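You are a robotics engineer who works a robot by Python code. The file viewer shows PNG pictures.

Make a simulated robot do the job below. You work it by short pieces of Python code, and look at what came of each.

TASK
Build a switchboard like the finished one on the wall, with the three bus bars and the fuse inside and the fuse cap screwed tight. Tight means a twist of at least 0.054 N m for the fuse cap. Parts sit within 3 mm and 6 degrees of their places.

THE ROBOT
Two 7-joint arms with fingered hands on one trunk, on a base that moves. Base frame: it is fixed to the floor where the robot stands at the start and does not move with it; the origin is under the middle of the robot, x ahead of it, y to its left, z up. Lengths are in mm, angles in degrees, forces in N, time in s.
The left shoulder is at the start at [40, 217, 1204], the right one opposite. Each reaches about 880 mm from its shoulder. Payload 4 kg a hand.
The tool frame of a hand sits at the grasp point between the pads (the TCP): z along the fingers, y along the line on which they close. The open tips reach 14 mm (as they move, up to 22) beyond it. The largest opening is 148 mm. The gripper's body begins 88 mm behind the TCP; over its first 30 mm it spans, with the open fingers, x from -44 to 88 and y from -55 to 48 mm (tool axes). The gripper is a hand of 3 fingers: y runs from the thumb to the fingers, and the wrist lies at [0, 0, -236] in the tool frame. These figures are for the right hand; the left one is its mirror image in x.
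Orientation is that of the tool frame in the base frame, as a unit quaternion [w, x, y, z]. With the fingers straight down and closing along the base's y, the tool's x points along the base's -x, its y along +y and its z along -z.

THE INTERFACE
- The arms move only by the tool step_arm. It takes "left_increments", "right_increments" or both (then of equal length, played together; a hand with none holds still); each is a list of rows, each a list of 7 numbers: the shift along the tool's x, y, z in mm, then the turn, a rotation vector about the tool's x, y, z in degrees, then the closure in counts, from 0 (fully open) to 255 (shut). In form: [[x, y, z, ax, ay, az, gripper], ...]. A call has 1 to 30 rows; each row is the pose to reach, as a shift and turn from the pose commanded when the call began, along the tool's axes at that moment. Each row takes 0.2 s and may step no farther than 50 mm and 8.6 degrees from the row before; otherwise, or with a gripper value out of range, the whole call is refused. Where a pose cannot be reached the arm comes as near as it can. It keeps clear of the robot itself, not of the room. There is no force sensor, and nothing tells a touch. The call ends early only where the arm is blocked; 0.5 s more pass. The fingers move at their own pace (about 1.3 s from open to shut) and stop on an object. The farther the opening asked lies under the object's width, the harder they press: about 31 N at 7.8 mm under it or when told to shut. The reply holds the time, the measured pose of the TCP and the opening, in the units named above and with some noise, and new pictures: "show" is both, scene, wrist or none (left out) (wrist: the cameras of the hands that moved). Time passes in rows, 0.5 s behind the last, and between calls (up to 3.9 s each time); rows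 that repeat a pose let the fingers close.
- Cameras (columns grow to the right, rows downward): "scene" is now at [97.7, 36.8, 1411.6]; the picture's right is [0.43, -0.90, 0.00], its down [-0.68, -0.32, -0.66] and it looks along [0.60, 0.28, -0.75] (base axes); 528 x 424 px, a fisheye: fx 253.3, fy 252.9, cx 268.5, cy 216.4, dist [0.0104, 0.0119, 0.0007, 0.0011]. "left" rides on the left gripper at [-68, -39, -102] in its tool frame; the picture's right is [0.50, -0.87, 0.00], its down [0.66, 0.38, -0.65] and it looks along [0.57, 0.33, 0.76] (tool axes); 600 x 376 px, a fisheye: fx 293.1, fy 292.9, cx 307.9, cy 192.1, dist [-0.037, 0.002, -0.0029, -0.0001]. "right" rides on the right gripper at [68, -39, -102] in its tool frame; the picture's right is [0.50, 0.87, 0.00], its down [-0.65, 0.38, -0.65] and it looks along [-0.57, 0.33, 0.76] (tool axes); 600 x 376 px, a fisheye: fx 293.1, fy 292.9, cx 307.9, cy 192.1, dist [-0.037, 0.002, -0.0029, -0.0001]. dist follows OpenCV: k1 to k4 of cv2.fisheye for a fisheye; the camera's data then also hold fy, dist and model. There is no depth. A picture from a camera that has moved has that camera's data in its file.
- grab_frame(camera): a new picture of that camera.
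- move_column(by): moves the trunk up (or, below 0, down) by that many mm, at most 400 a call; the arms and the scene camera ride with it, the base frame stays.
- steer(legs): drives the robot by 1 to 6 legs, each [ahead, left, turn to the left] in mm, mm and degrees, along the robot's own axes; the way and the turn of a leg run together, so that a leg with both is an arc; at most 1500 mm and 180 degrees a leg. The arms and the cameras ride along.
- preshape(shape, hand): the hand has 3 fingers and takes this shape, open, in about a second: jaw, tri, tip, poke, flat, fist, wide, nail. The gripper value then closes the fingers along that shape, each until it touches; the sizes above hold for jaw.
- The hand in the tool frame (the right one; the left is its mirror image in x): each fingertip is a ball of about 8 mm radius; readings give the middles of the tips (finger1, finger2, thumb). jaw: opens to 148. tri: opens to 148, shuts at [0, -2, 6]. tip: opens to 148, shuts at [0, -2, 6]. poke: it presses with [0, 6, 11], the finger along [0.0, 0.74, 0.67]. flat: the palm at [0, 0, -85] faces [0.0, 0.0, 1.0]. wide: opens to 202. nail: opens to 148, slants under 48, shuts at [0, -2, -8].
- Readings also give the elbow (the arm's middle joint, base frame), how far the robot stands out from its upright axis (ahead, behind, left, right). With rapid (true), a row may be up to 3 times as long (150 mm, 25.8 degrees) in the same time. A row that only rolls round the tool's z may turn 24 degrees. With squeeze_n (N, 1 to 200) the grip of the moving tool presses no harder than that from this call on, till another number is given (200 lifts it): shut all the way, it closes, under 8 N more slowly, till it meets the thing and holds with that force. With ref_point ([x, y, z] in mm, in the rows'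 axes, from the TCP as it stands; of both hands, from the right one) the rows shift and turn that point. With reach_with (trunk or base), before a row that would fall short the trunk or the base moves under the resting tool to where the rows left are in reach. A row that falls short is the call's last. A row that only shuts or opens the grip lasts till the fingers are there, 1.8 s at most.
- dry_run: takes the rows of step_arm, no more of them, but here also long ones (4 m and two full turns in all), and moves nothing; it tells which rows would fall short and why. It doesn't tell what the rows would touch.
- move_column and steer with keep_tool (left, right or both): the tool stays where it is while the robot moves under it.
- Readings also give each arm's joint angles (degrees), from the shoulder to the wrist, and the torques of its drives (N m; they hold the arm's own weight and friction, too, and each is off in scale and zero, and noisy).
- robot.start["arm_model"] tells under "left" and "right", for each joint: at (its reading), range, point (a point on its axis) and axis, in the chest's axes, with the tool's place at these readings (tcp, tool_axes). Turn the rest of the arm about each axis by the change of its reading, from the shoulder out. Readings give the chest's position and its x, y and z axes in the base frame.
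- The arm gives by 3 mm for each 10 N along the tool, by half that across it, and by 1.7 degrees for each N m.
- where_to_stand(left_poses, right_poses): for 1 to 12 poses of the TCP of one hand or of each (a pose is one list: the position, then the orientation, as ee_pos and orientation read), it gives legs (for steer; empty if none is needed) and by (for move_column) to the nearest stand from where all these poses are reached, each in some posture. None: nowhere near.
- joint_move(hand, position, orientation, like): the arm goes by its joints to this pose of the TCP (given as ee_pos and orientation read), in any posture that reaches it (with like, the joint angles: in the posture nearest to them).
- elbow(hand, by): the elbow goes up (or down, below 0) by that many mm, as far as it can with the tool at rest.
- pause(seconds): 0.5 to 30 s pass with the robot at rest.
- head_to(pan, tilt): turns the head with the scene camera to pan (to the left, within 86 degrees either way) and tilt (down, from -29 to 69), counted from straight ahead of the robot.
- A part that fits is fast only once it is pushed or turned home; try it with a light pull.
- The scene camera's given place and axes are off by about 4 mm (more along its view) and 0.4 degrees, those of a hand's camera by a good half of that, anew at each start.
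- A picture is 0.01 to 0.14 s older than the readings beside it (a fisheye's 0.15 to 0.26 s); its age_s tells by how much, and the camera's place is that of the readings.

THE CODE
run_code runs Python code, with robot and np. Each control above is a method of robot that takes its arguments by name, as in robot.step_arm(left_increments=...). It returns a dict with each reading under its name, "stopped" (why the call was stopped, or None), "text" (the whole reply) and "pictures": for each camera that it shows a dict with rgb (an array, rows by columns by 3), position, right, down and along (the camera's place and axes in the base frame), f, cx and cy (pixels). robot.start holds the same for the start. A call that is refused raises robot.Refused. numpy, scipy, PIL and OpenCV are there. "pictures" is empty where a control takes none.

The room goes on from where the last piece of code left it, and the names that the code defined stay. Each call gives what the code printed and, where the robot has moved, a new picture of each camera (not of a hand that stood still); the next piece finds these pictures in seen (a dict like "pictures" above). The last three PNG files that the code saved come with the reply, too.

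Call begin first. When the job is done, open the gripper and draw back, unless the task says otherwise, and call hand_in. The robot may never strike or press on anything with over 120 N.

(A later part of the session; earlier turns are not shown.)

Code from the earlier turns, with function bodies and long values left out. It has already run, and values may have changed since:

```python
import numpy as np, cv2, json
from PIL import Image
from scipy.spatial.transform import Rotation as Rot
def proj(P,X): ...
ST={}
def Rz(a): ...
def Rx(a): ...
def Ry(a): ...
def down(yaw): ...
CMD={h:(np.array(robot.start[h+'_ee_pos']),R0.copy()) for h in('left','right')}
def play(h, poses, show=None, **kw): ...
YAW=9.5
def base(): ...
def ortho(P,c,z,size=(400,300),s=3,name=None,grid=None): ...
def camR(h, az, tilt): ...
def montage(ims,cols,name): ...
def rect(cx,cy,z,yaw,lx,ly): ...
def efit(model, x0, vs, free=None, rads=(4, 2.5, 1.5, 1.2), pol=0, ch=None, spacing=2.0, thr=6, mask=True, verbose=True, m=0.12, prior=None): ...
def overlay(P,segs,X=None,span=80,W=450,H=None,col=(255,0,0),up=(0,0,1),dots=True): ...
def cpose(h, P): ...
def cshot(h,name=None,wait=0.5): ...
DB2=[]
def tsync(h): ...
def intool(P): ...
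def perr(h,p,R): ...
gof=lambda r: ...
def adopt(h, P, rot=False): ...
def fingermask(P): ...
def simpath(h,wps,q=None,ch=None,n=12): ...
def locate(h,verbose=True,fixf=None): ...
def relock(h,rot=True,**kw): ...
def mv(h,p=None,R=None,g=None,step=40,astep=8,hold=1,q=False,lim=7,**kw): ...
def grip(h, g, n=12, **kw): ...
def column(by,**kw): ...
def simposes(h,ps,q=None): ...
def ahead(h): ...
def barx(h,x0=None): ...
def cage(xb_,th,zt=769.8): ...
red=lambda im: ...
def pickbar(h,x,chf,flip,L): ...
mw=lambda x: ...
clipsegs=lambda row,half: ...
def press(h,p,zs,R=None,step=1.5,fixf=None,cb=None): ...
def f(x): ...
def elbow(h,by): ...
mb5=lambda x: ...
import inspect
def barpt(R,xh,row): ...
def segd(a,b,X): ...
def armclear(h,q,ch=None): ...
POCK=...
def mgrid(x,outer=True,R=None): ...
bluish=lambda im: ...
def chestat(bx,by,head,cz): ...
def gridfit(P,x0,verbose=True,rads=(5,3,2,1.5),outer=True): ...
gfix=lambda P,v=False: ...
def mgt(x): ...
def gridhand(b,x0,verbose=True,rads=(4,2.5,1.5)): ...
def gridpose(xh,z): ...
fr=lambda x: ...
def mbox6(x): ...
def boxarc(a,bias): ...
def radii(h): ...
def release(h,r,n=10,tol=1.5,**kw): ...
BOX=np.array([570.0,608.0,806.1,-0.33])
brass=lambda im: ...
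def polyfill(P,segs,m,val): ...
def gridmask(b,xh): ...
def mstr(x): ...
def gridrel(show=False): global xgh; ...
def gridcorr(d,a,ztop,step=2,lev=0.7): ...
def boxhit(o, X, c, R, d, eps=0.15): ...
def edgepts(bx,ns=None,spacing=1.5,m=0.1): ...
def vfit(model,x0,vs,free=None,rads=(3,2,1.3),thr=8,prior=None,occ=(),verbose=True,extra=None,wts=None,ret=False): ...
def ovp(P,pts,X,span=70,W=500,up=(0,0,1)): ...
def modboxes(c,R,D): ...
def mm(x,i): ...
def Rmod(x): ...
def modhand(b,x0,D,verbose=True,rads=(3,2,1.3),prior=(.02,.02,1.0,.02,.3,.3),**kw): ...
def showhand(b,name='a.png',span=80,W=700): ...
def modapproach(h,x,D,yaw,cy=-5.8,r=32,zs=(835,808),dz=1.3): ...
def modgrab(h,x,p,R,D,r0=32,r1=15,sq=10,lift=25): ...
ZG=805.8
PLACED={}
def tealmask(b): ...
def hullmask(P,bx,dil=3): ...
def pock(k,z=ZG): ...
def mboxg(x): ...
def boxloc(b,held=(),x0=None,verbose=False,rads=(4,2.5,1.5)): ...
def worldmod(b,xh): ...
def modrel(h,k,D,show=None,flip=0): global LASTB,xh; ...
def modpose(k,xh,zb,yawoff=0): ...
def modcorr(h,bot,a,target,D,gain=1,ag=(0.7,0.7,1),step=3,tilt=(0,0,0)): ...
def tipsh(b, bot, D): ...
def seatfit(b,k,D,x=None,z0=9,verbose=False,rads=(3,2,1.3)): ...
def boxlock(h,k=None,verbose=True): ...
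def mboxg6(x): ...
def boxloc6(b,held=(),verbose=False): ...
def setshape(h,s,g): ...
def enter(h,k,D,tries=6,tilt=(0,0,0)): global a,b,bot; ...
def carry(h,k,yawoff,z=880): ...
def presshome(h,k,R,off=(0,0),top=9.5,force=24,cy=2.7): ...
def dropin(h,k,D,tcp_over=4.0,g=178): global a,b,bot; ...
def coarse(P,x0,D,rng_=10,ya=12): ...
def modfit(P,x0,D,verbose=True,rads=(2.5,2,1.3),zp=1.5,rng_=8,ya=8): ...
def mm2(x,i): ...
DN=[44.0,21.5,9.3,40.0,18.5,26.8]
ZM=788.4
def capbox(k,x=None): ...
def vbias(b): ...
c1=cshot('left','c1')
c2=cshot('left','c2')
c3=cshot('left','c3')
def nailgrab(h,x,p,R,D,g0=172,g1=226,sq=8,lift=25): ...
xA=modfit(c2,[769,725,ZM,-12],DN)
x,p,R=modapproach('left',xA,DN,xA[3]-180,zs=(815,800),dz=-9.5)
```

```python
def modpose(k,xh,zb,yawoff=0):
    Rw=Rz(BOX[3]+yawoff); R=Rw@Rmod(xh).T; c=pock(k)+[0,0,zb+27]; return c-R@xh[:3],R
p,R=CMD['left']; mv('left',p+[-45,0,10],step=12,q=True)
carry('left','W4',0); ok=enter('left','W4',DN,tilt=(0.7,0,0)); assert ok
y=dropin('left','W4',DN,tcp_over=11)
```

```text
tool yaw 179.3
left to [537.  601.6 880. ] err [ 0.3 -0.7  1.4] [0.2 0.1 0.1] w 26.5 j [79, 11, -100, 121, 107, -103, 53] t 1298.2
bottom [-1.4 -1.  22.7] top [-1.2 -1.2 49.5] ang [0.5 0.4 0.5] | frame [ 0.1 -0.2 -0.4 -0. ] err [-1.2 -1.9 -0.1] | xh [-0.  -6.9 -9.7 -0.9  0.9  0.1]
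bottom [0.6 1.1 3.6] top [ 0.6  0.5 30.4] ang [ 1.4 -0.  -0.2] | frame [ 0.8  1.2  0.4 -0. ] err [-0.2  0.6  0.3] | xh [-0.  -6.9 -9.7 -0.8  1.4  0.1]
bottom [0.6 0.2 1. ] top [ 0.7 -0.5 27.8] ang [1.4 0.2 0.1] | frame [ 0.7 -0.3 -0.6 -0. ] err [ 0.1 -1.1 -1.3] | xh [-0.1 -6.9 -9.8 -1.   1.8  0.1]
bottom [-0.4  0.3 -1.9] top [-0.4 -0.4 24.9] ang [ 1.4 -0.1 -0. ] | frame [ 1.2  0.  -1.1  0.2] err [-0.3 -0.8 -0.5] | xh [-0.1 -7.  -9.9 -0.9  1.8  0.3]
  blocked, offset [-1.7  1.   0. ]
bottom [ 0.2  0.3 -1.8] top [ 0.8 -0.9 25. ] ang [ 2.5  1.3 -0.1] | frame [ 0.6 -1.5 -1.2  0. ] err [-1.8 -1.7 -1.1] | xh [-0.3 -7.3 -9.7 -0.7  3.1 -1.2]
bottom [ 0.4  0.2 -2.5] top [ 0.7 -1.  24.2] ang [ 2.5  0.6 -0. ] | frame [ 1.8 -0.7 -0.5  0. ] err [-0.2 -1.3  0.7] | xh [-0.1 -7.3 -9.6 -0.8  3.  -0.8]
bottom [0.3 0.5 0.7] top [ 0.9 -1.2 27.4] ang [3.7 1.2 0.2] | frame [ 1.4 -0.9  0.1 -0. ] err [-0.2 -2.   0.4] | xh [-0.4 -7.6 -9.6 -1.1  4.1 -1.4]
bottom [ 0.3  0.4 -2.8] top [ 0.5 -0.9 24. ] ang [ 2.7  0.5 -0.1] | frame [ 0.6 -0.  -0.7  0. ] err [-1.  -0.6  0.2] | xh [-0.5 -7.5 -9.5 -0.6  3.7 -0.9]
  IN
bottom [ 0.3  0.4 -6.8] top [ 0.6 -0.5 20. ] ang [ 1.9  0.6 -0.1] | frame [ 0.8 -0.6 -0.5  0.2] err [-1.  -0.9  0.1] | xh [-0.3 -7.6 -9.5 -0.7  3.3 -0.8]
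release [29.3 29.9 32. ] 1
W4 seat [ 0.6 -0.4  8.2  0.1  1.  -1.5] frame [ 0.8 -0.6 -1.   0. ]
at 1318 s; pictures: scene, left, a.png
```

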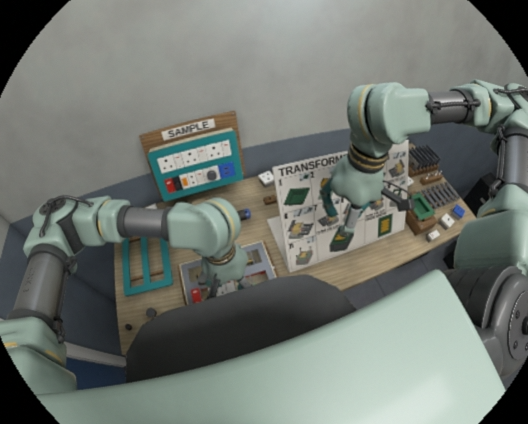

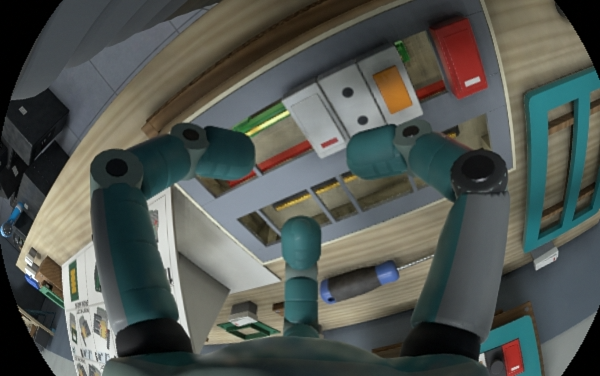

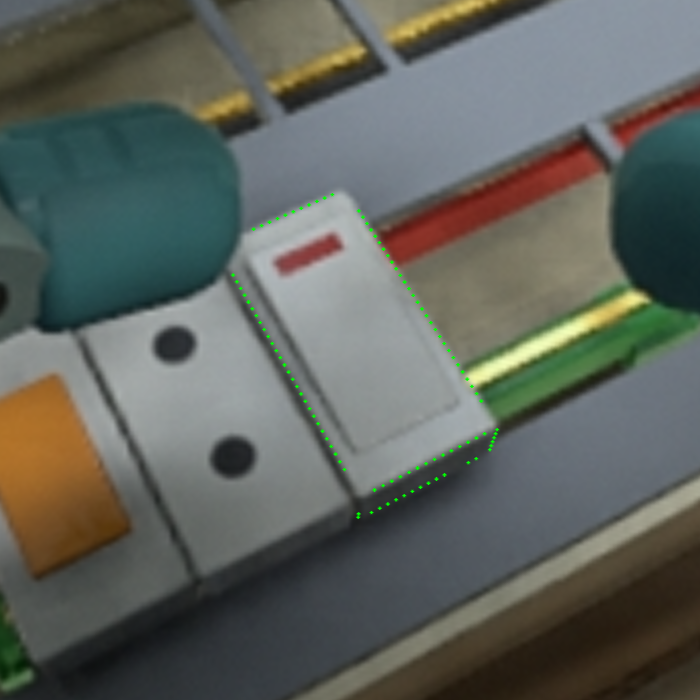

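```python
presshome('left','W4',down(180+BOX[3]),off=(-5,0),top=9.3); PLACED['W4']=1
p,R=CMD['left']; mv('left',[p[0],p[1],880],step=20,q=True); mv('left',[740,830,870],camR('left',-20,0),g=gof(60),step=25,q=True); mv('left',[825,835,830],camR('left',-25,5),step=15)
print(ST['stands out'][0]+base()[0]); d1=cshot('left','d1'); xB=modfit(d1,[891,802,ZM,98.6],DN)
Image.fromarray(ortho(d1,(880,800),788.5,(160,120),6,grid=10)).save('a.png')
def mcov(x):
    R=Rz(x[3]); c=np.array(x[:3]); S=rect(0,0,0,0,x[4],x[5])
    for r in (1,-1): S+=[(b,a) for a,b in rect(r*33,0,0,0,x[6],x[7])]
    return [(c+R@a,c+R@b) for a,b in S]
teal=lambda im:(im[...,1]+im[...,2]-2*im[...,0])+0.6*im.mean(2)
for P in (c1,c3):
    P['hm']=fingermask(P); xC=efit(mcov,[732,838,776,89.3,156,246,45,203],[P],pol=1,ch=teal,rads=(8,5,3,1.5),spacing=4)
Image.fromarray(overlay(c3,mcov(xC),[732,838,776],320,900,up=(0,-1,0))).save('b.png')
```

```text
true [531.2 604.6 838.9] true-cmd [-0.7 -0.9  0.3] frame [ 1.3 -0.9  0.5  0. ]
  press z 829.6 true 833.4 (over grid 27.6) F 13 [[-6.5, 3.2, 7.5], [5.2, 2.4, 5.8], [-0.2, -7.5, 6.6]]
  press z 825.7 true 833.3 (over grid 27.5) F 25 [[-6.3, 2.0, 6.8], [5.2, 2.4, 5.8], [-0.2, -7.5, 6.6]]
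left to [825. 835. 830.] err [-0.1  2.1 -0.3] [-0.   0.1  0.3] w 102.3 j [73, 22, -84, 52, 110, -102, -23] t 1339.4
907.9435219189684
vfit [885.51, 801.76, 789.7, 100.27] n [(98, 209)] med 0.11
fit [732.06, 838.38, 775.96, 89.15, 156.47, 246.4, 45.76, 204.09] n [299] of 362 med 0.09
fit [730.53, 838.57, 777.69, 89.27, 156.21, 245.97, 45.9, 203.87] n [284] of 362 med 0.08
at 1340 s; pictures: scene, left, a.png, b.png
```

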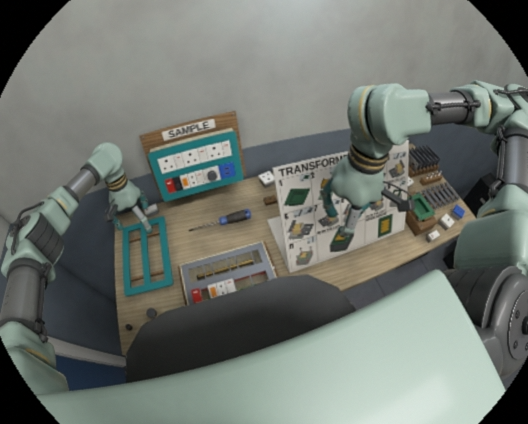

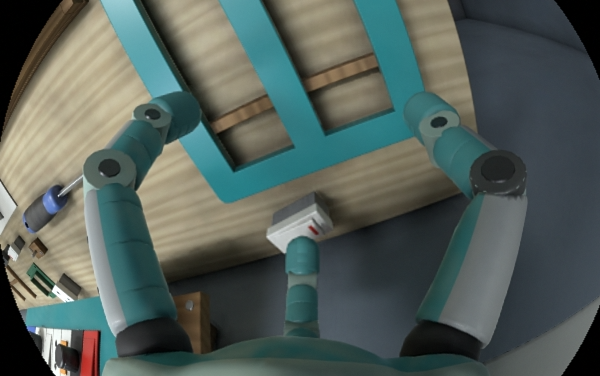

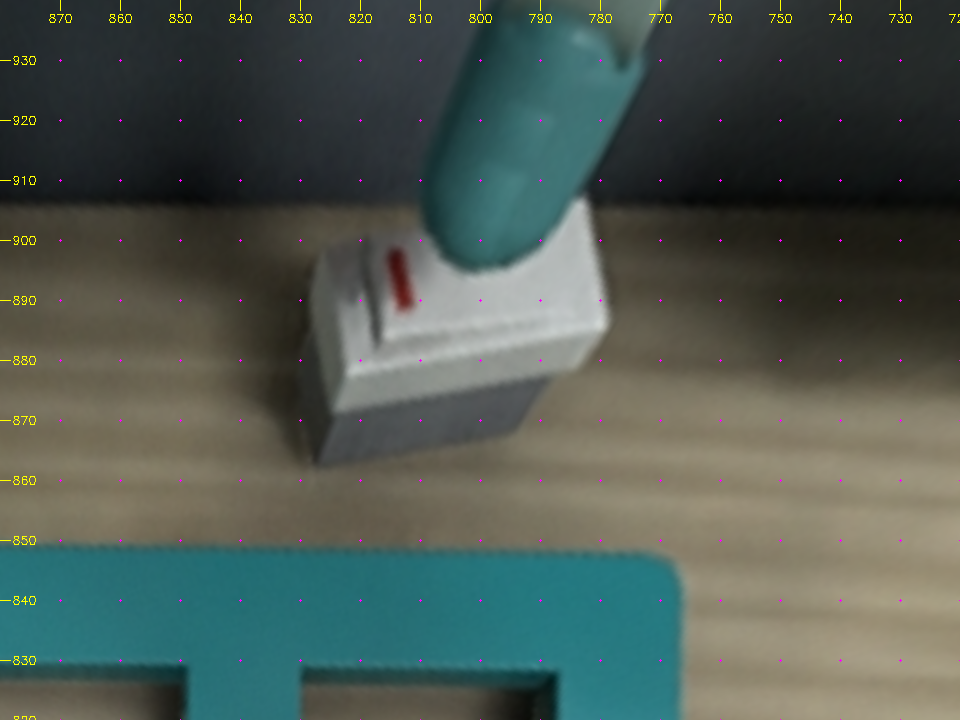

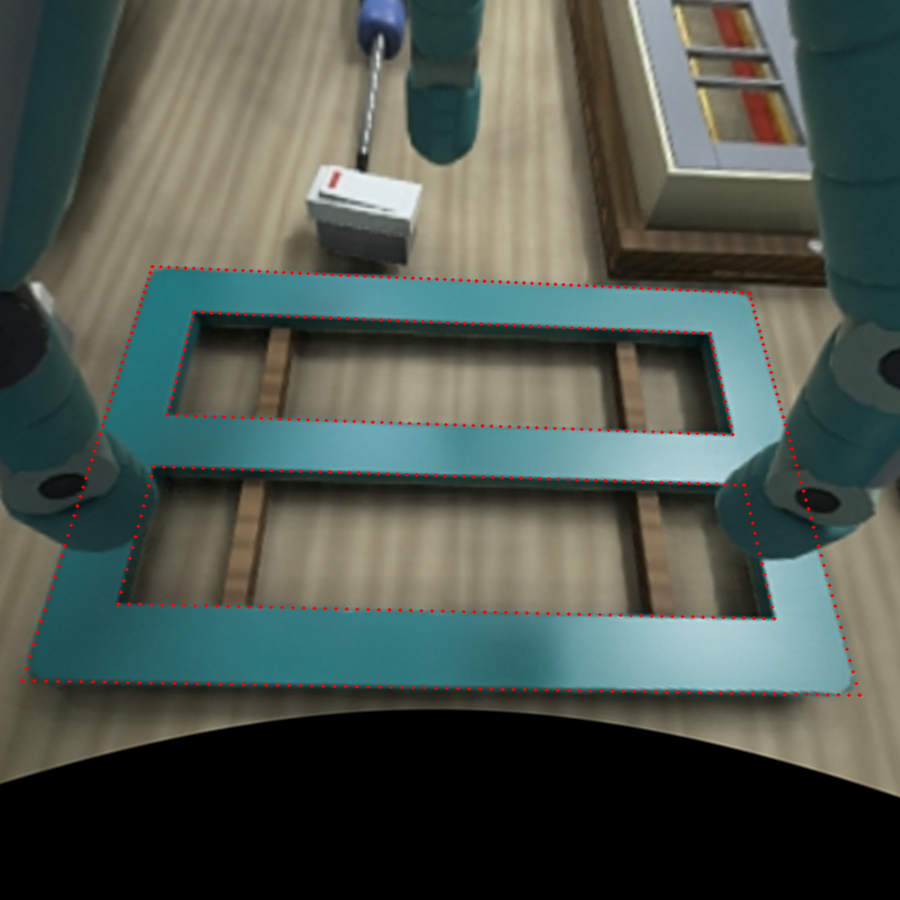

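```python
xB=np.array([892,802.3,ZM,99.5])
mv('left',[770,850,870],down(-120),g=gof(27),step=20,q=True)
def lean(yaw,th): return down(yaw)@Rx(-th)
print(lean(-90,15)[:,2])
for yaw,th in ((-90,0),(-90,10),(-90,15),(-90,20),(-80.5,15),(-80.5,20)):
    mv('left',[770,850,870],lean(yaw,th),q=True,hold=2); b=cshot('left',wait=0)
    print(yaw,th,'ahead of TCP',round(ST['stands out'][0]+base()[0]-b['tool'][0][0],1),'heading',round(base()[2]-YAW,1),ST['left_joint angles'])
```

```text
[ 0.3  0.  -1. ]
-90 0 ahead of TCP 58.9 heading 0.6 [80.3, 36.6, -94.7, 82.7, 111.6, -94.3, 75.1]
-90 10 ahead of TCP 38.3 heading 0.6 [78.7, 41.1, -94.0, 93.7, 97.8, -87.6, 81.2]
-90 15 ahead of TCP 35.4 heading 0.6 [77.4, 43.1, -93.7, 98.9, 89.9, -85.0, 84.9]
-90 20 ahead of TCP 34.2 heading 0.6 [76.0, 44.8, -93.6, 103.3, 82.6, -83.4, 88.7]
-80.5 15 ahead of TCP 41.2 heading 0.6 [78.0, 41.9, -94.6, 98.9, 90.1, -87.8, 96.8]
-80.5 20 ahead of TCP 38.2 heading 0.6 [76.9, 42.9, -94.9, 103.0, 83.1, -87.3, 101.2]
at 1349 s; pictures: scene, left
```

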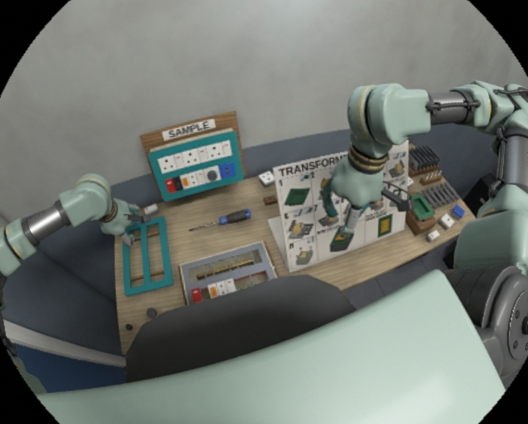

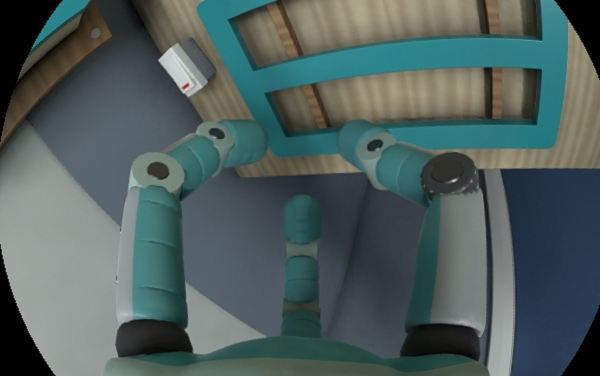

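```python
mv('left',[760,790,880],camR('left',-10,-25),g=gof(70),step=20); grip('left',gof(70)); e1=cshot('left','e1')
def wallview(P,x,yc,zc,size=(200,160),s=4,grid=10):
    W,H=int(size[0]*s),int(size[1]*s); uu,vv=np.meshgrid(np.arange(W),np.arange(H))
    X=np.stack([np.full(uu.shape,float(x)),yc-(uu-W/2)/s,zc-(vv-H/2)/s],-1); m=proj(P,X).astype(np.float32); im=cv2.remap(P['rgb'],m[...,0],m[...,1],cv2.INTER_CUBIC)
    for z in np.arange(np.ceil((zc-size[1]/2)/grid)*grid,zc+size[1]/2,grid):
        v=int(H/2-(z-zc)*s); cv2.putText(im,'%d'%z,(2,v+4),0,0.35,(255,255,0),1)
        for y in np.arange(np.ceil((yc-size[0]/2)/grid)*grid,yc+size[0]/2,grid): cv2.circle(im,(int(W/2-(y-yc)*s),v),1,(255,0,255),-1)
    for y in np.arange(np.ceil((yc-size[0]/2)/grid)*grid,yc+size[0]/2,grid): cv2.putText(im,'%d'%y,(int(W/2-(y-yc)*s)-12,12),0,0.35,(255,255,0),1)
    return im
montage([wallview(P,x,740,880,(140,120),4) for x in (854,919) for P in (c2,e1)],2,'a.png'); print(c2['position'],e1['position'])
```

```text
left to [760. 790. 880.] err [0.7 1.6 0.4] [0.2 0.4 0.1] w 123.7 j [79, 41, -98, 110, 76, -79, 29] t 1351.4
[688.8 800.8 954.2] [645.1 813.7 941.5]
at 1353 s; pictures: scene, left, a.png
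```

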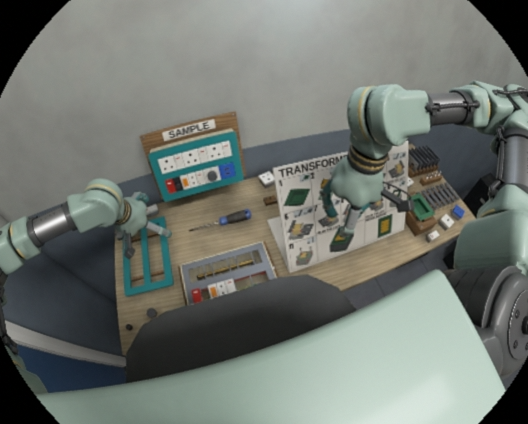

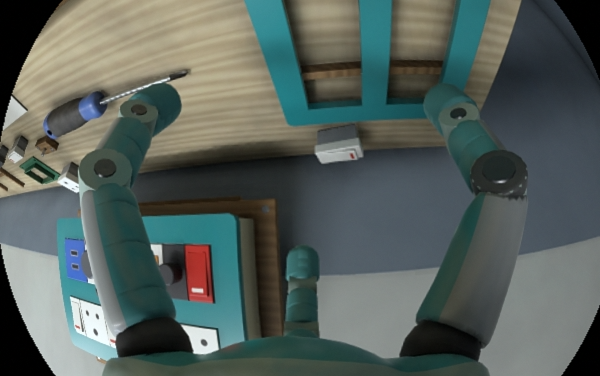

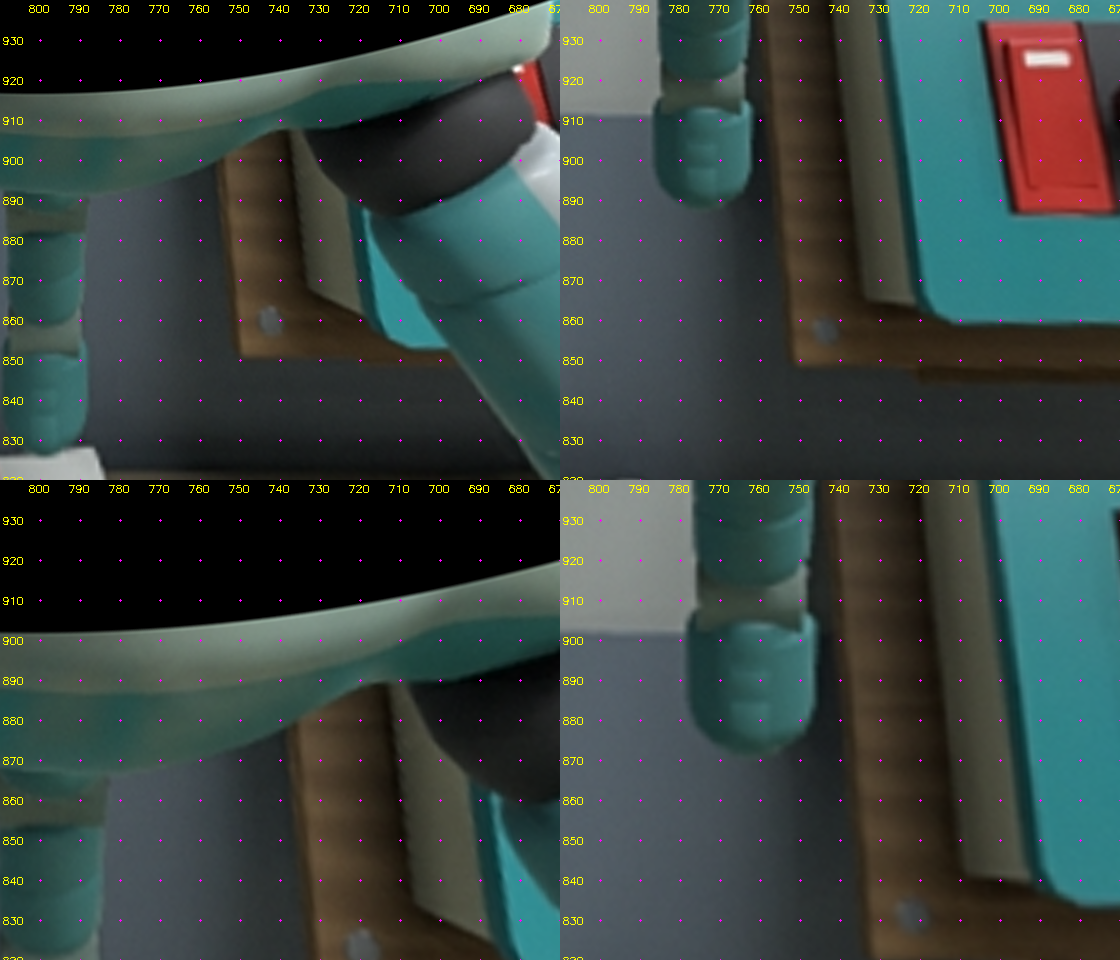

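```python
CD=[156.3,246.2,45.8,204.0]; XC=np.array([731.3,838.5,777.2,89.2])
def covfit(P,x0,verbose=False,rads=(5,3,2,1.5)):
    Q=dict(P); Q['hm']=fingermask(P); return efit(mcov,[*x0[:4],*CD],[Q],pol=1,ch=teal,rads=rads,spacing=4,free=[0,1,2,3],verbose=verbose)[:4]
cfix=lambda P,v=False: covfit(P,XC,v)-XC
Rc_=down(XC[3]-270); cp=np.r_[XC[:2],0]-Rc_@np.array([0,-5.6,0]); print(cp)
mv('left',[cp[0],cp[1],840],Rc_,step=20,q=True); setshape('left','nail',176); mv('left',[cp[0],cp[1],800],step=10,q=True)
Q=relock('left',fixf=cfix); mv('left',[cp[0],cp[1],782],Rc_,step=6,q=True); Q=relock('left',fixf=cfix)
mv('left',[cp[0],cp[1],768.2],Rc_,step=3,q=True); Q,pp,RR=locate('left',fixf=cfix); print(pp,Q['tips'].tolist())
Image.fromarray(overlay(Q,mcov([*XC,*CD]),[731,838,775],150,800)).save('a.png')
```

```text
[731.2 832.9   0. ]
locate: true-cmd [-1.2 -0.9 -0.2] [-0.   0.3  0.1] frame [0.5 0.6 0.6 0. ]
locate: true-cmd [ 0.7  0.6 -1.2] [ 0.3 -0.2  0.2] frame [ 0.5  0.1  1.2 -0. ]
locate: true-cmd [-0.3  0.6  0.4] [-0.1  0.  -0.3] frame [ 0.4  1.1  0.2 -0. ]
[730.9 833.5 768.6] [[-27.1, 15.2, -7.2], [25.8, 16.9, -8.3], [0.0, -30.2, -7.1]]
at 1364 s; pictures: scene, left, a.png
```

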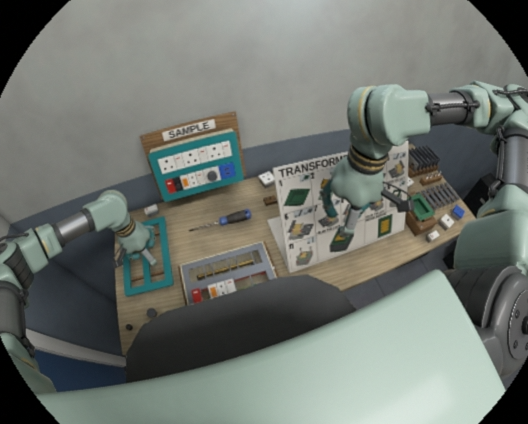

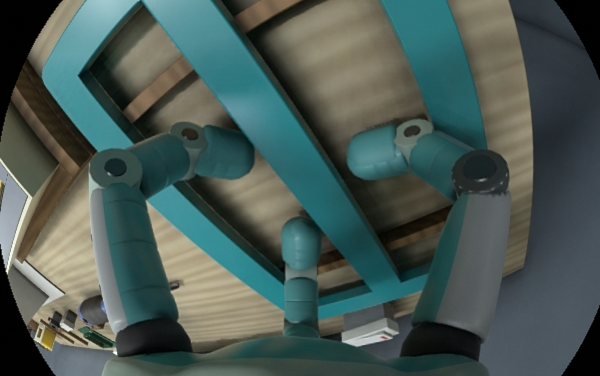

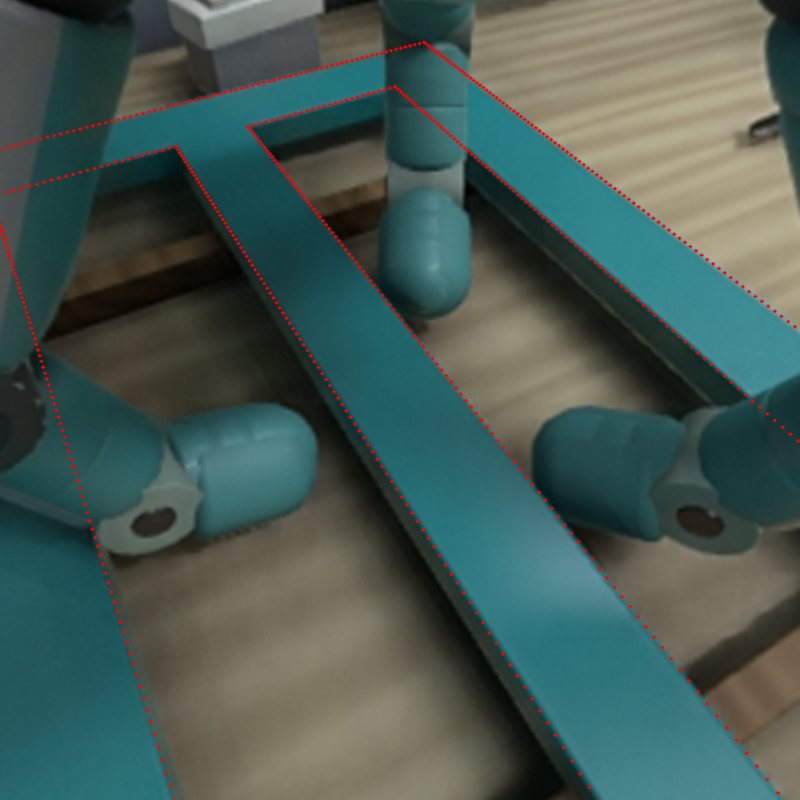

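```python
p,R=CMD['left']; play('left',[(p,R,g) for g in (183,190,197,204,211,218,225,232,232,232)],squeeze_n=12); print(grip('left',232).tolist())
RCT=np.array([[0.,1,0],[1,0,0],[0,0,-1]])
def mct(x):
    R=Rx(x[4])@Ry(x[5])@Rz(x[3])@RCT; c=np.array(x[:3]); return [(c+R@a,c+R@e) for a,e in mcov([0,0,0,0,*CD])]
def covhand(b,x0,verbose=True,rads=(4,2.5,1.5),hm=None,pol=1):
    Q=intool(b); Q['hm']=fingermask(b) if hm is None else hm
    return efit(mct,x0,[Q],pol=pol,ch=teal,rads=rads,spacing=4,verbose=verbose)
b=cshot('left'); xch=covhand(b,[0,-5.6,-8.6,0,0,0])
mv('left',p+[0,0,4],step=1.5,q=True); b=cshot('left'); xch=covhand(b,xch); print(ST['left_fingertips'])
```

```text
[[-12.9, 9.2, -11.8], [12.1, 10.3, -10.6], [0.7, -22.0, -7.3]]
Traceback (most recent call last):
  File "code186", line 8, in <module>
    b=cshot('left'); xch=covhand(b,[0,-5.6,-8.6,0,0,0])
  File "code32", line 6, in cshot
    P0=grab(h); P=corr(P0,MOUNT[h]); P['raw']=P0; P['hand']=h; P['tool']=cpose(h,P0); P['read']=meas(h); P['tips']=np.array(ST[h+'_fingertips']); P['base']=base()
                                                                         ~~~~~^^^^^^
  File "code31", line 55, in cpose
    R=Rc@RCT[h].T; return np.array(P['position'])-R@PCT[h],R
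         ~~~^^^
IndexError: only integers, slices (`:`), ellipsis (`...`), numpy.newaxis (`None`) and integer or boolean arrays are valid indices
at 1369 s; pictures: scene, left
```

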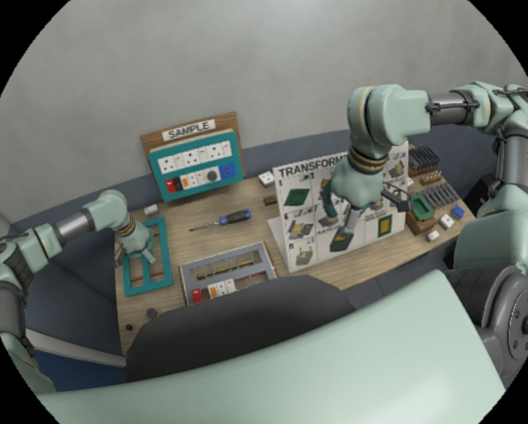

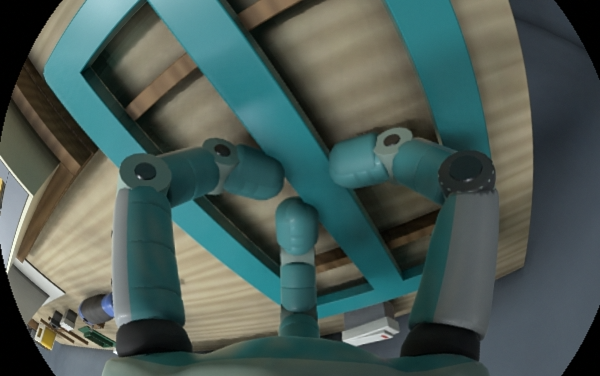

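```python
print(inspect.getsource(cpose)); RCOV=RCT.copy(); RCT={}
for h in ('left','right'):
    P_=[P for P in DB2 if P['hand']==h][-1]; r_=P_['raw']; Rc_2=np.stack([r_['right'],r_['down'],r_['along']],1); RCT[h]=P_['tool'][1].T@Rc_2; print(h,RCT[h].round(2).T.tolist())
    P2_=[P for P in DB2 if P['hand']==h][-9]; t_=cpose(h,P2_['raw']); print(np.abs(t_[0]-P2_['tool'][0]).max(),np.abs(t_[1]-P2_['tool'][1]).max())
def mct(x):
    R=Rx(x[4])@Ry(x[5])@Rz(x[3])@RCOV; c=np.array(x[:3]); return [(c+R@a,c+R@e) for a,e in mcov([0,0,0,0,*CD])]
import types,dis
used=set()
def gl(code):
    s={i.argval for i in dis.get_instructions(code) if i.opname=='LOAD_GLOBAL'}
    for c_ in code.co_consts:
        if isinstance(c_,types.CodeType): s|=gl(c_)
    return s
for n_,f_ in list(globals().items()):
    if isinstance(f_,types.FunctionType) and f_.__globals__ is globals(): used|=gl(f_.__code__)
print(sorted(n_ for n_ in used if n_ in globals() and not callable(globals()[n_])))
```

```text
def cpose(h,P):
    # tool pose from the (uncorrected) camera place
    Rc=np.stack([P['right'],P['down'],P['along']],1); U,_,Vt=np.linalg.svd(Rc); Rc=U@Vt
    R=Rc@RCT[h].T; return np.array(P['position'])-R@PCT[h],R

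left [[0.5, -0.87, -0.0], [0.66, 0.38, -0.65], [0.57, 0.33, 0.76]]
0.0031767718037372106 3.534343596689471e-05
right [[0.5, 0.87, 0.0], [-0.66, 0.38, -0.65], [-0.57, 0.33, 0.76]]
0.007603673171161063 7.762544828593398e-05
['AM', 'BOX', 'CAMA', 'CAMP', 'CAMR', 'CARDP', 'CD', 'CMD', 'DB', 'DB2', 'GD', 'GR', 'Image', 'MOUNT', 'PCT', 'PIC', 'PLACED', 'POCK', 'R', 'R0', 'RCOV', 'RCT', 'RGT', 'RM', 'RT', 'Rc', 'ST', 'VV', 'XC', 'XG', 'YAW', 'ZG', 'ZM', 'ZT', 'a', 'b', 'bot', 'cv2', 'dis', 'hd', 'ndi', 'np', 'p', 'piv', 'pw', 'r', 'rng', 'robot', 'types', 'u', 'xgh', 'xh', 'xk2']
at 1369 s; pictures: none, as the robot has not moved
```

```python
p,R=CMD['left']; b=cshot('left'); xch=covhand(b,[0,-5.6,-8.6,0,0,0])
mv('left',p+[0,0,4],step=1.5,q=True); b=cshot('left'); xch=covhand(b,xch); print(ST['left_fingertips'])
```

```text
fit [0.08, -6.75, -7.68, -0.37, 0.08, -0.11] n [170] of 362 med 0.09
fit [0.06, -6.66, -7.3, -0.38, 1.61, -0.35] n [173] of 362 med 0.1
[[-13.1, 9.7, -10.1], [12.3, 9.1, -9.9], [0.7, -22.0, -7.3]]
at 1371 s; pictures: scene
```

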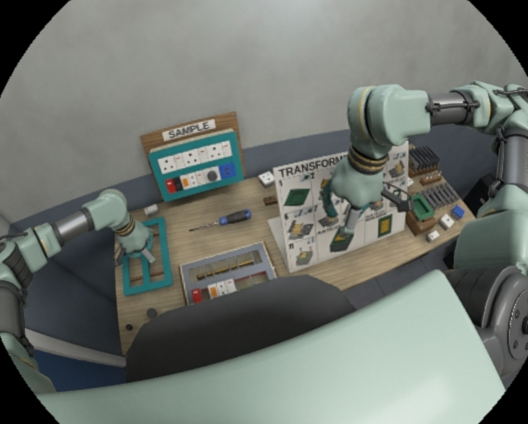

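```python
mv('left',p+[-38,0.5,4],step=4,q=True); b=cshot('left'); xch=covhand(b,xch); print(ST['left_fingertips'])
mv('left',p+[-38,0.5,0.3],step=1.5,q=True); assert release('left',31,tol=2.2)
mv('left',p+[-38,0.5,14],step=3,q=True); mv('left',p+[-38,0.5,70],step=15,q=True)
b=cshot('left'); XC=covfit(b,XC+[-38,0.5,0,0],True); XC[2]=777.2
setshape('left','jaw',gof(38))
Image.fromarray(overlay(b,mcov([*XC,*CD]),[731,838,775],300,800)).save('a.png')
```

```text
fit [0.12, -6.66, -7.25, -0.38, 1.69, -0.43] n [173] of 362 med 0.06
[[-13.1, 9.7, -10.1], [12.3, 9.1, -9.9], [0.7, -22.0, -7.3]]
release [29.8 30.3 31.2] 0
fit [693.01, 840.49, 776.55, 88.99, 156.3, 246.2, 45.8, 204.0] n [201] of 362 med 0.08
at 1384 s; pictures: scene, left, a.png
```

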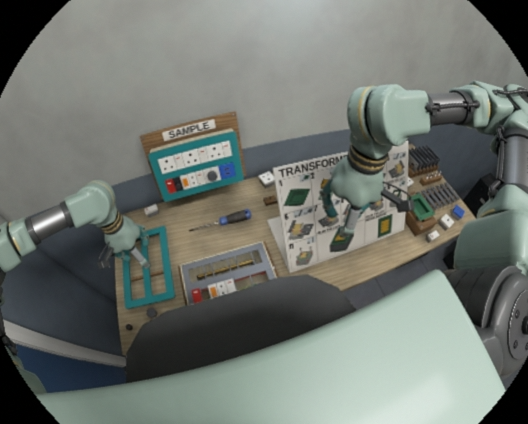

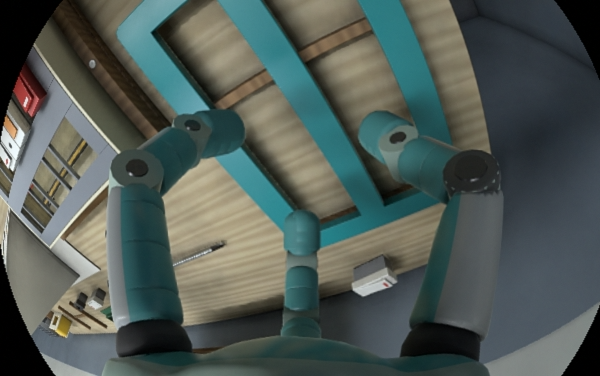

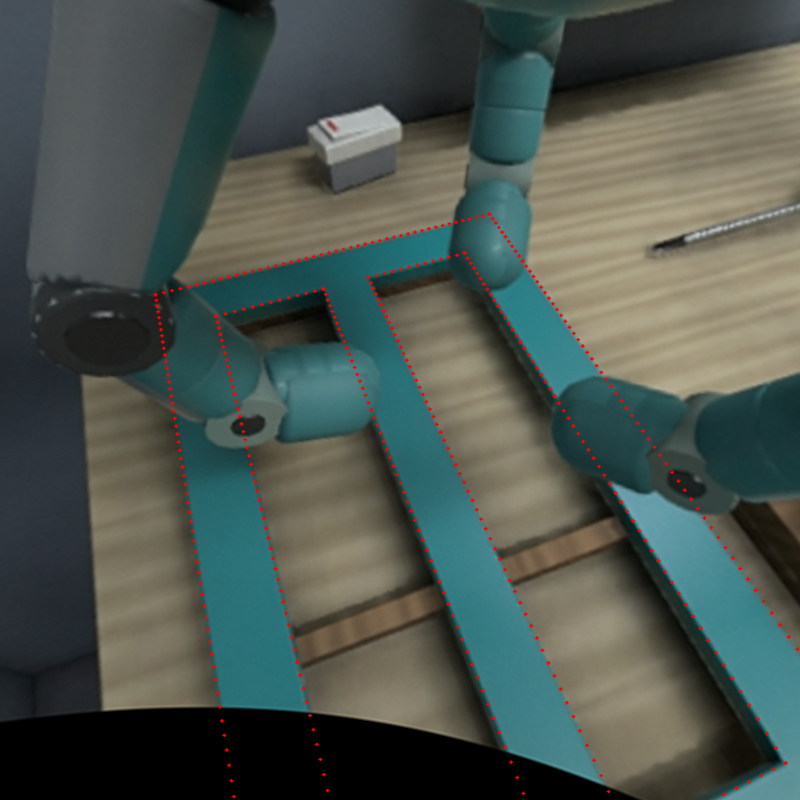

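```python
RB=Ry(-6)@down(-205); offB=np.array([14.9,-8.6,9])
def pB(x,dz=0): return np.array([x[0]-2.5,x[1],x[2]-4.5+dz])-RB@offB
print(pB(xB),simpath('left',[(pB(xB,25)+[0,55,0],RB),(pB(xB),RB)]))
def ahead(): return round(ST['stands out'][0]+base()[0]-(CMD['left'][0][1]-base()[1])*np.sin(np.radians(base()[2]-YAW)),1)
mv('left',pB(xB,40)+[-45,55,0],RB,step=20,q=True); mv('left',pB(xB,25)+[0,45,0],step=10); print('ahead',ahead())
A=cshot('left'); x1=modfit(A,xB,DN,rng_=3,ya=4); im1=ovp(A,vfit.pts[0],[892,802,778],90,500); print(A['tool'][0]-CMD['left'][0])
mv('left',pB(xB,22),step=6); print('ahead',ahead())
A=cshot('left'); x2=modfit(A,x1,DN,rng_=3,ya=4); montage([im1,ovp(A,vfit.pts[0],[892,802,778],90,500)],2,'a.png'); print(A['tool'][0]-CMD['left'][0],A['tips'].tolist())
```

```text
[871.5 800.8 791.1] [(0, [74, 21, -91, 44, 105, -82, -67], [589.0, 934.0, 1127.0]), (0, [72, 14, -92, 39, 103, -79, -66], [596.0, 889.0, 1112.0])]
left to [871.5 845.8 816.1] err [-0.   0.9  3. ] [-0.1  0.1 -0.2] w 59.8 j [74, 22, -90, 48, 104, -83, -64] t 1387.7
ahead 915.5
vfit [890.51, 803.69, 790.82, 99.89] n [(159, 209)] med 0.19
[0.  1.2 3.1]
left to [871.5 800.8 813.1] err [-0.6  0.1  1.1] [ 0.1  0.1 -0.1] w 59.8 j [76, 17, -94, 48, 105, -82, -60] t 1390.1
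ahead 916.0
vfit [889.93, 802.78, 789.22, 100.47] n [(172, 206)] med 0.14
[-0.7  0.6  0.9] [[-33.3, 19.2, 5.8], [33.2, 18.9, 6.0], [-0.3, -37.3, 6.1]]
at 1391 s; pictures: scene, left, a.png
```

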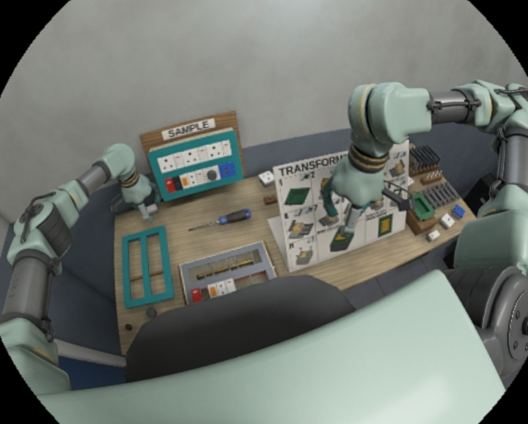

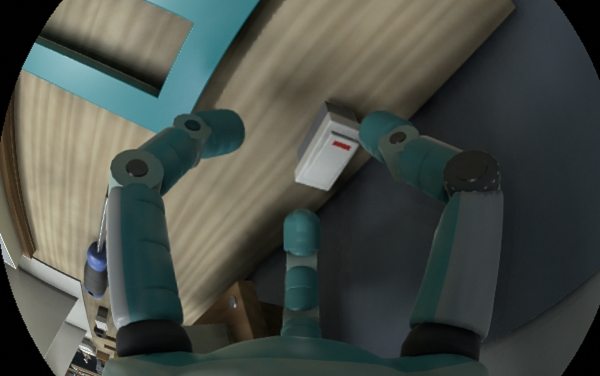

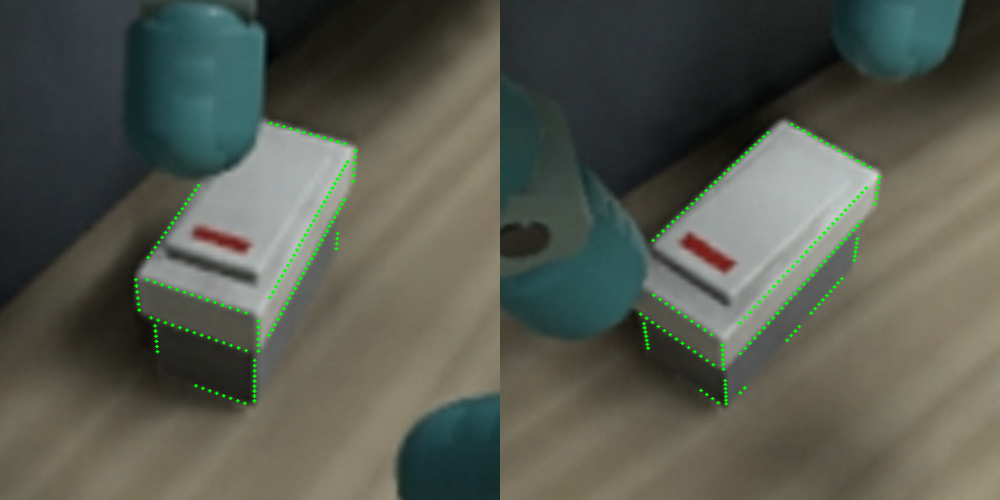

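```python
adopt('left',A); xB=x2.copy(); RB=Ry(-6)@down(-201)
pg=np.array([xB[0]+1.2,xB[1]+0.2,xB[2]-5.0])-RB@offB
mv('left',pg+[0,0,14],RB,step=4); print('ahead',ahead()); mv('left',pg,step=3); print('ahead',ahead())
A=cshot('left'); x3=modfit(A,xB,DN,rng_=2,ya=2); im1=ovp(A,vfit.pts[0],[892,802,778],90,500); print('pinch mid - module',A['tool'][0]+A['tool'][1]@offB-x3[:3])
play('left',[(pg,RB,g) for g in (158,164,170,176,182,188,194,194,194)],squeeze_n=8); print(grip('left',194).tolist())
mv('left',pg+[0,0,6],step=2,q=True); A=cshot('left'); A['hm']=tealmask(A)
m6=lambda D:(lambda x,i:modboxes(x[:3],Rx(x[4])@Ry(x[5])@Rz(x[3]),D))
x4=vfit(m6(DN),[*(x3[:3]+[0,0,6]),x3[3],0,0],[A],rads=(5,3,2,1.3),prior=[.02,.02,.3,.02,.05,.05]); montage([im1,ovp(A,vfit.pts[0],[892,802,780],90,500)],2,'a.png')
```

```text
left to [873.3 800.3 805.4] err [ 1.9 -0.2  1.1] [-0.   0.2 -0.3] w 59.8 j [75, 16, -94, 44, 105, -81, -58] t 1391.9
ahead 923.0
left to [873.3 800.3 791.4] err [ 0.2 -0.3 -0.3] [-0.1  0.3 -0.3] w 59.8 j [73, 15, -93, 42, 104, -80, -60] t 1393.2
ahead 922.0
vfit [890.39, 801.92, 788.55, 100.25] n [(165, 208)] med 0.18
pinch mid - module [ 0.9  0.3 -4.7]
[[-17.0, 10.4, 2.0], [26.8, 16.2, 5.5], [-0.4, -32.3, 5.1]]
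vfit [889.09, 804.56, 795.66, 99.6, -0.05, -1.8] n [(143, 206)] med 0.16
at 1399 s; pictures: scene, left, a.png
```

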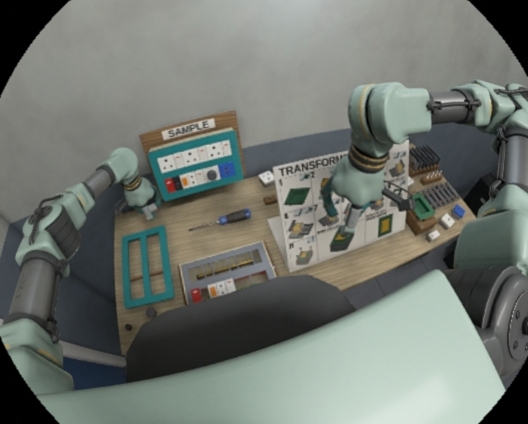

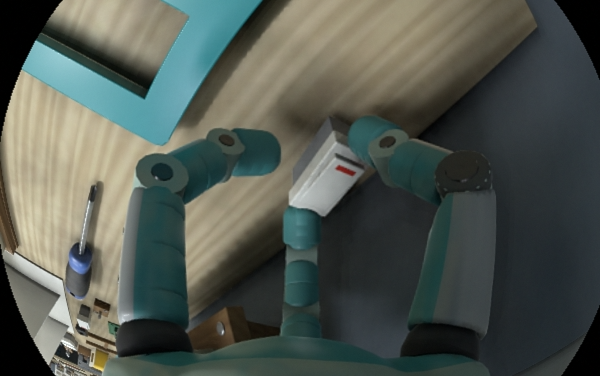

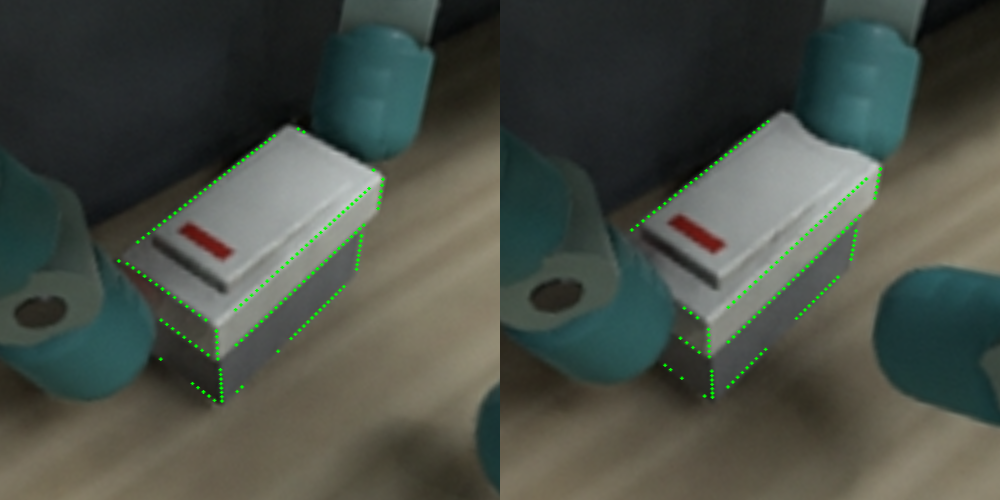

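```python
def inhand6(A,x): p,R=A['tool']; return R.T@(x[:3]-p),R.T@Rx(x[4])@Ry(x[5])@Rz(x[3])
def refit6(h,tc,tR,D,show=None):
    A=cshot(h); A['hm']=tealmask(A); p,R=A['tool']
    y=vfit(lambda y,i:modboxes(p+R@(tc+y[:3]),R@tR@Rot.from_rotvec(np.radians(y[3:])).as_matrix(),D),np.zeros(6),[A],rads=(4,2.5,1.3),prior=[.1,.1,.5,.05,.05,.05])
    if show: Image.fromarray(ovp(A,vfit.pts[0],p+R@tc-[0,0,10],100,600)).save(show)
    return tc+y[:3],tR@Rot.from_rotvec(np.radians(y[3:])).as_matrix(),A
def setdown(h,tc,tR,D,xy,yaw,r,hover=12):
    Rw=Rz(yaw); R=Rw@tR.T; p=np.array([xy[0],xy[1],ZM+hover])-R@tc; mv(h,p,R,step=10,astep=5,q=True)
    tc,tR,A=refit6(h,tc,tR,D); e=A['tool'][0]-p; R=Rw@tR.T; p=np.array([xy[0],xy[1],ZM-0.3])-R@tc-[0,0,e[2]*0.6]
    mv(h,p+[0,0,3],R,step=3,q=True); mv(h,p,R,step=1,q=True); print('  err',e.round(1),perr(h,p,R)[0].round(1))
    assert release(h,r,tol=2.5)
    mv(h,p+[0,0,14],step=3,q=True); mv(h,p+[0,0,45],step=10,q=True)
    A=cshot(h); x=modfit(A,[xy[0],xy[1],ZM,yaw],D,rng_=5,ya=6); Image.fromarray(ovp(A,vfit.pts[0],[*xy,778],100,600)).save('a.png'); return x
tc,tR=inhand6(A,x4)
mv('left',pg+[0,0,24],step=5,q=True); mv('left',pg+[-5,48,26],step=8,q=True); mv('left',[780,840,825],step=12,q=True); tc,tR,A=refit6('left',tc,tR,DN); print(ST['left_fingertips'])
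mv('left',[703,700,825],step=12,q=True); tc,tR,A=refit6('left',tc,tR,DN)
xB=setdown('left',tc,tR,DN,(720,690),100,39)
```

```text
vfit [0.34, 0.01, 0.64, 0.82, -0.03, 0.05] n [(134, 208)] med 0.19
[[-17.0, 10.4, 2.0], [26.8, 16.2, 5.5], [-0.4, -32.3, 5.1]]
vfit [0.34, 0.03, 0.04, 0.72, -0.73, -0.13] n [(149, 208)] med 0.15
vfit [-0.36, -0.21, -0.68, -0.01, -0.01, 0.15] n [(135, 208)] med 0.16
  err [0.6 0.8 0.8] [ 1.2 -0.1  1.5]
release [38.7 38.8 38.5] 1
vfit [720.89, 692.58, 788.72, 99.4] n [(182, 202)] med 0.12
at 1420 s; pictures: scene, left, a.png
```

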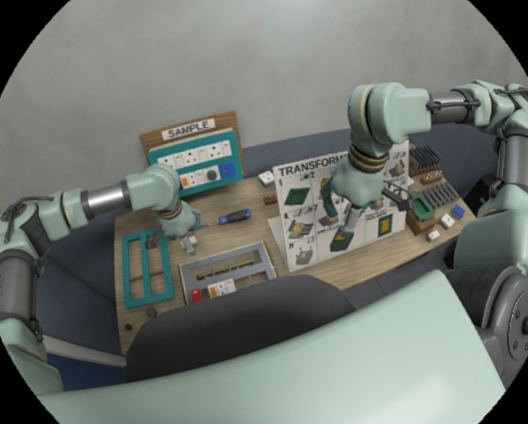

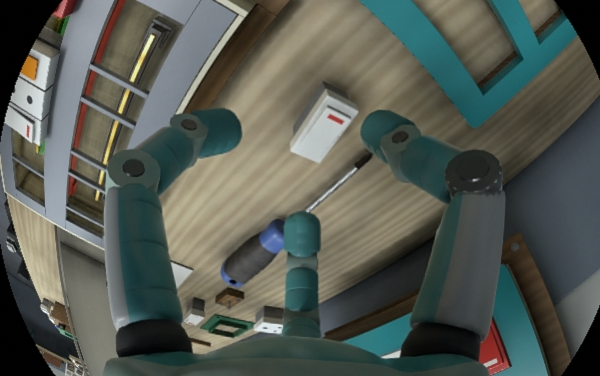

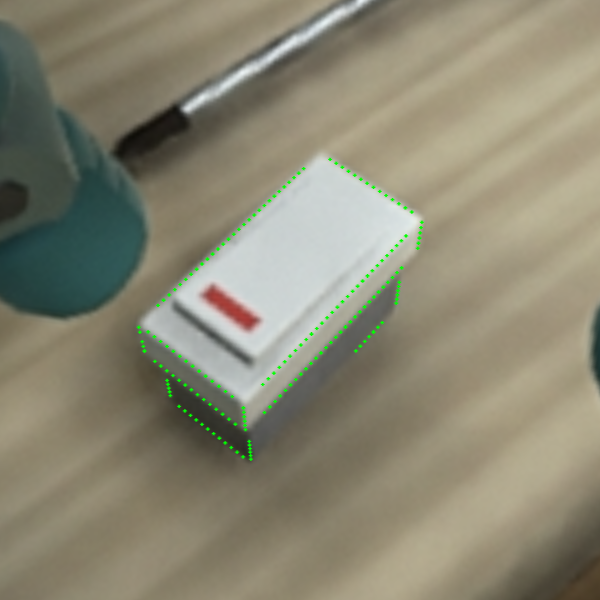

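```python
mv('left',[715,692,845],down(-80.6),step=20,q=True); setshape('left','nail',172)
x,p,R=modapproach('left',xB,DN,xB[3]-180,zs=(825,800),dz=-9.5)
xh=nailgrab('left',x,p,R,DN)
carry('left','W1',0,z=865); ok=enter('left','W1',DN); assert ok
y=dropin('left','W1',DN,tcp_over=5)
```

```text
vfit [721.06, 692.48, 790.14, 99.03] n [(161, 196)] med 0.13
  moved [ 0.2 -0.1  1.4 -0.4] err [0.2 2.1 0.6]
vfit [721.53, 691.13, 789.78, 99.34] n [(178, 201)] med 0.11
  moved [ 0.5 -1.3 -0.4  0.3] err [-0.7 -1.7 -0.2]
vfit [-0.46, -6.68, -8.24, -0.26, -0.5, 0.02] n [(194, 203)] med 0.1
  open, in tool [-0.5 -6.7 -8.2 -0.3 -0.5  0. ] err [-0.5  0.7 -0. ]
   [[-14.8, 10.7, -9.6], [15.3, 10.9, -9.7], [-0.2, -23.0, -7.7]]
vfit [0.25, -6.75, -9.69, -0.26, -0.47, 0.71] n [(113, 203)] med 0.16
   [[-14.8, 10.7, -9.6], [15.3, 10.9, -9.7], [-0.2, -23.0, -7.7]]
tool yaw 179.5
left to [602.8 646.2 865. ] err [ 0.9  1.  -0.2] [ 0.1  0.2 -0.3] w 27.1 j [84, 18, -106, 113, 106, -92, 33] t 1445.4
bottom [ 1.  -0.  22.3] top [ 1.2 -0.4 49.1] ang [ 0.9  0.4 -0. ] | frame [ 0.2 -0.4  0.3  0.1] err [ 1.1 -0.5  0.7] | xh [ 0.4 -6.5 -9.3 -0.6  0.2  0.4]
bottom [0.5 0.  4.8] top [ 0.5  0.1 31.6] ang [-0.1  0.1  0.2] | frame [-0.  -0.8  0.5  0.2] err [ 1.1 -0.7  1.7] | xh [ 0.4 -6.5 -9.4 -0.8  0.5  0.3]
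bottom [0.  0.9 1.4] top [-0.1  0.2 28.2] ang [ 1.5 -0.3  0.5] | frame [-0.2 -0.3  0.9  0.1] err [ 0.5 -0.1  1.9] | xh [ 0.4 -6.6 -9.5 -1.1  2.   0.6]
bottom [-0.  -0.1 -3.9] top [-0.   0.2 22.9] ang [-0.5 -0.   0. ] | frame [-0.4  0.1  0.1  0. ] err [0.2 0.8 0.6] | xh [ 0.6 -6.5 -9.2 -0.6 -0.1  0.3]
  IN
bottom [  0.5   1.  -12.1] top [ 0.1  0.6 14.7] ang [ 0.8 -0.9  0.3] | frame [-0.  -0.1 -0.2  0.1] err [0.7 1.1 0.5] | xh [ 0.4 -6.6 -9.5 -0.8  1.3  1.3]
release [30.2 29.7 31. ] 0
W1 seat [ 0.2 -0.  10.3  0.1  2.9 -0.1] frame [ 0.3 -0.6  0.2  0.2]
at 1458 s; pictures: scene, left, b.png, a.png
```

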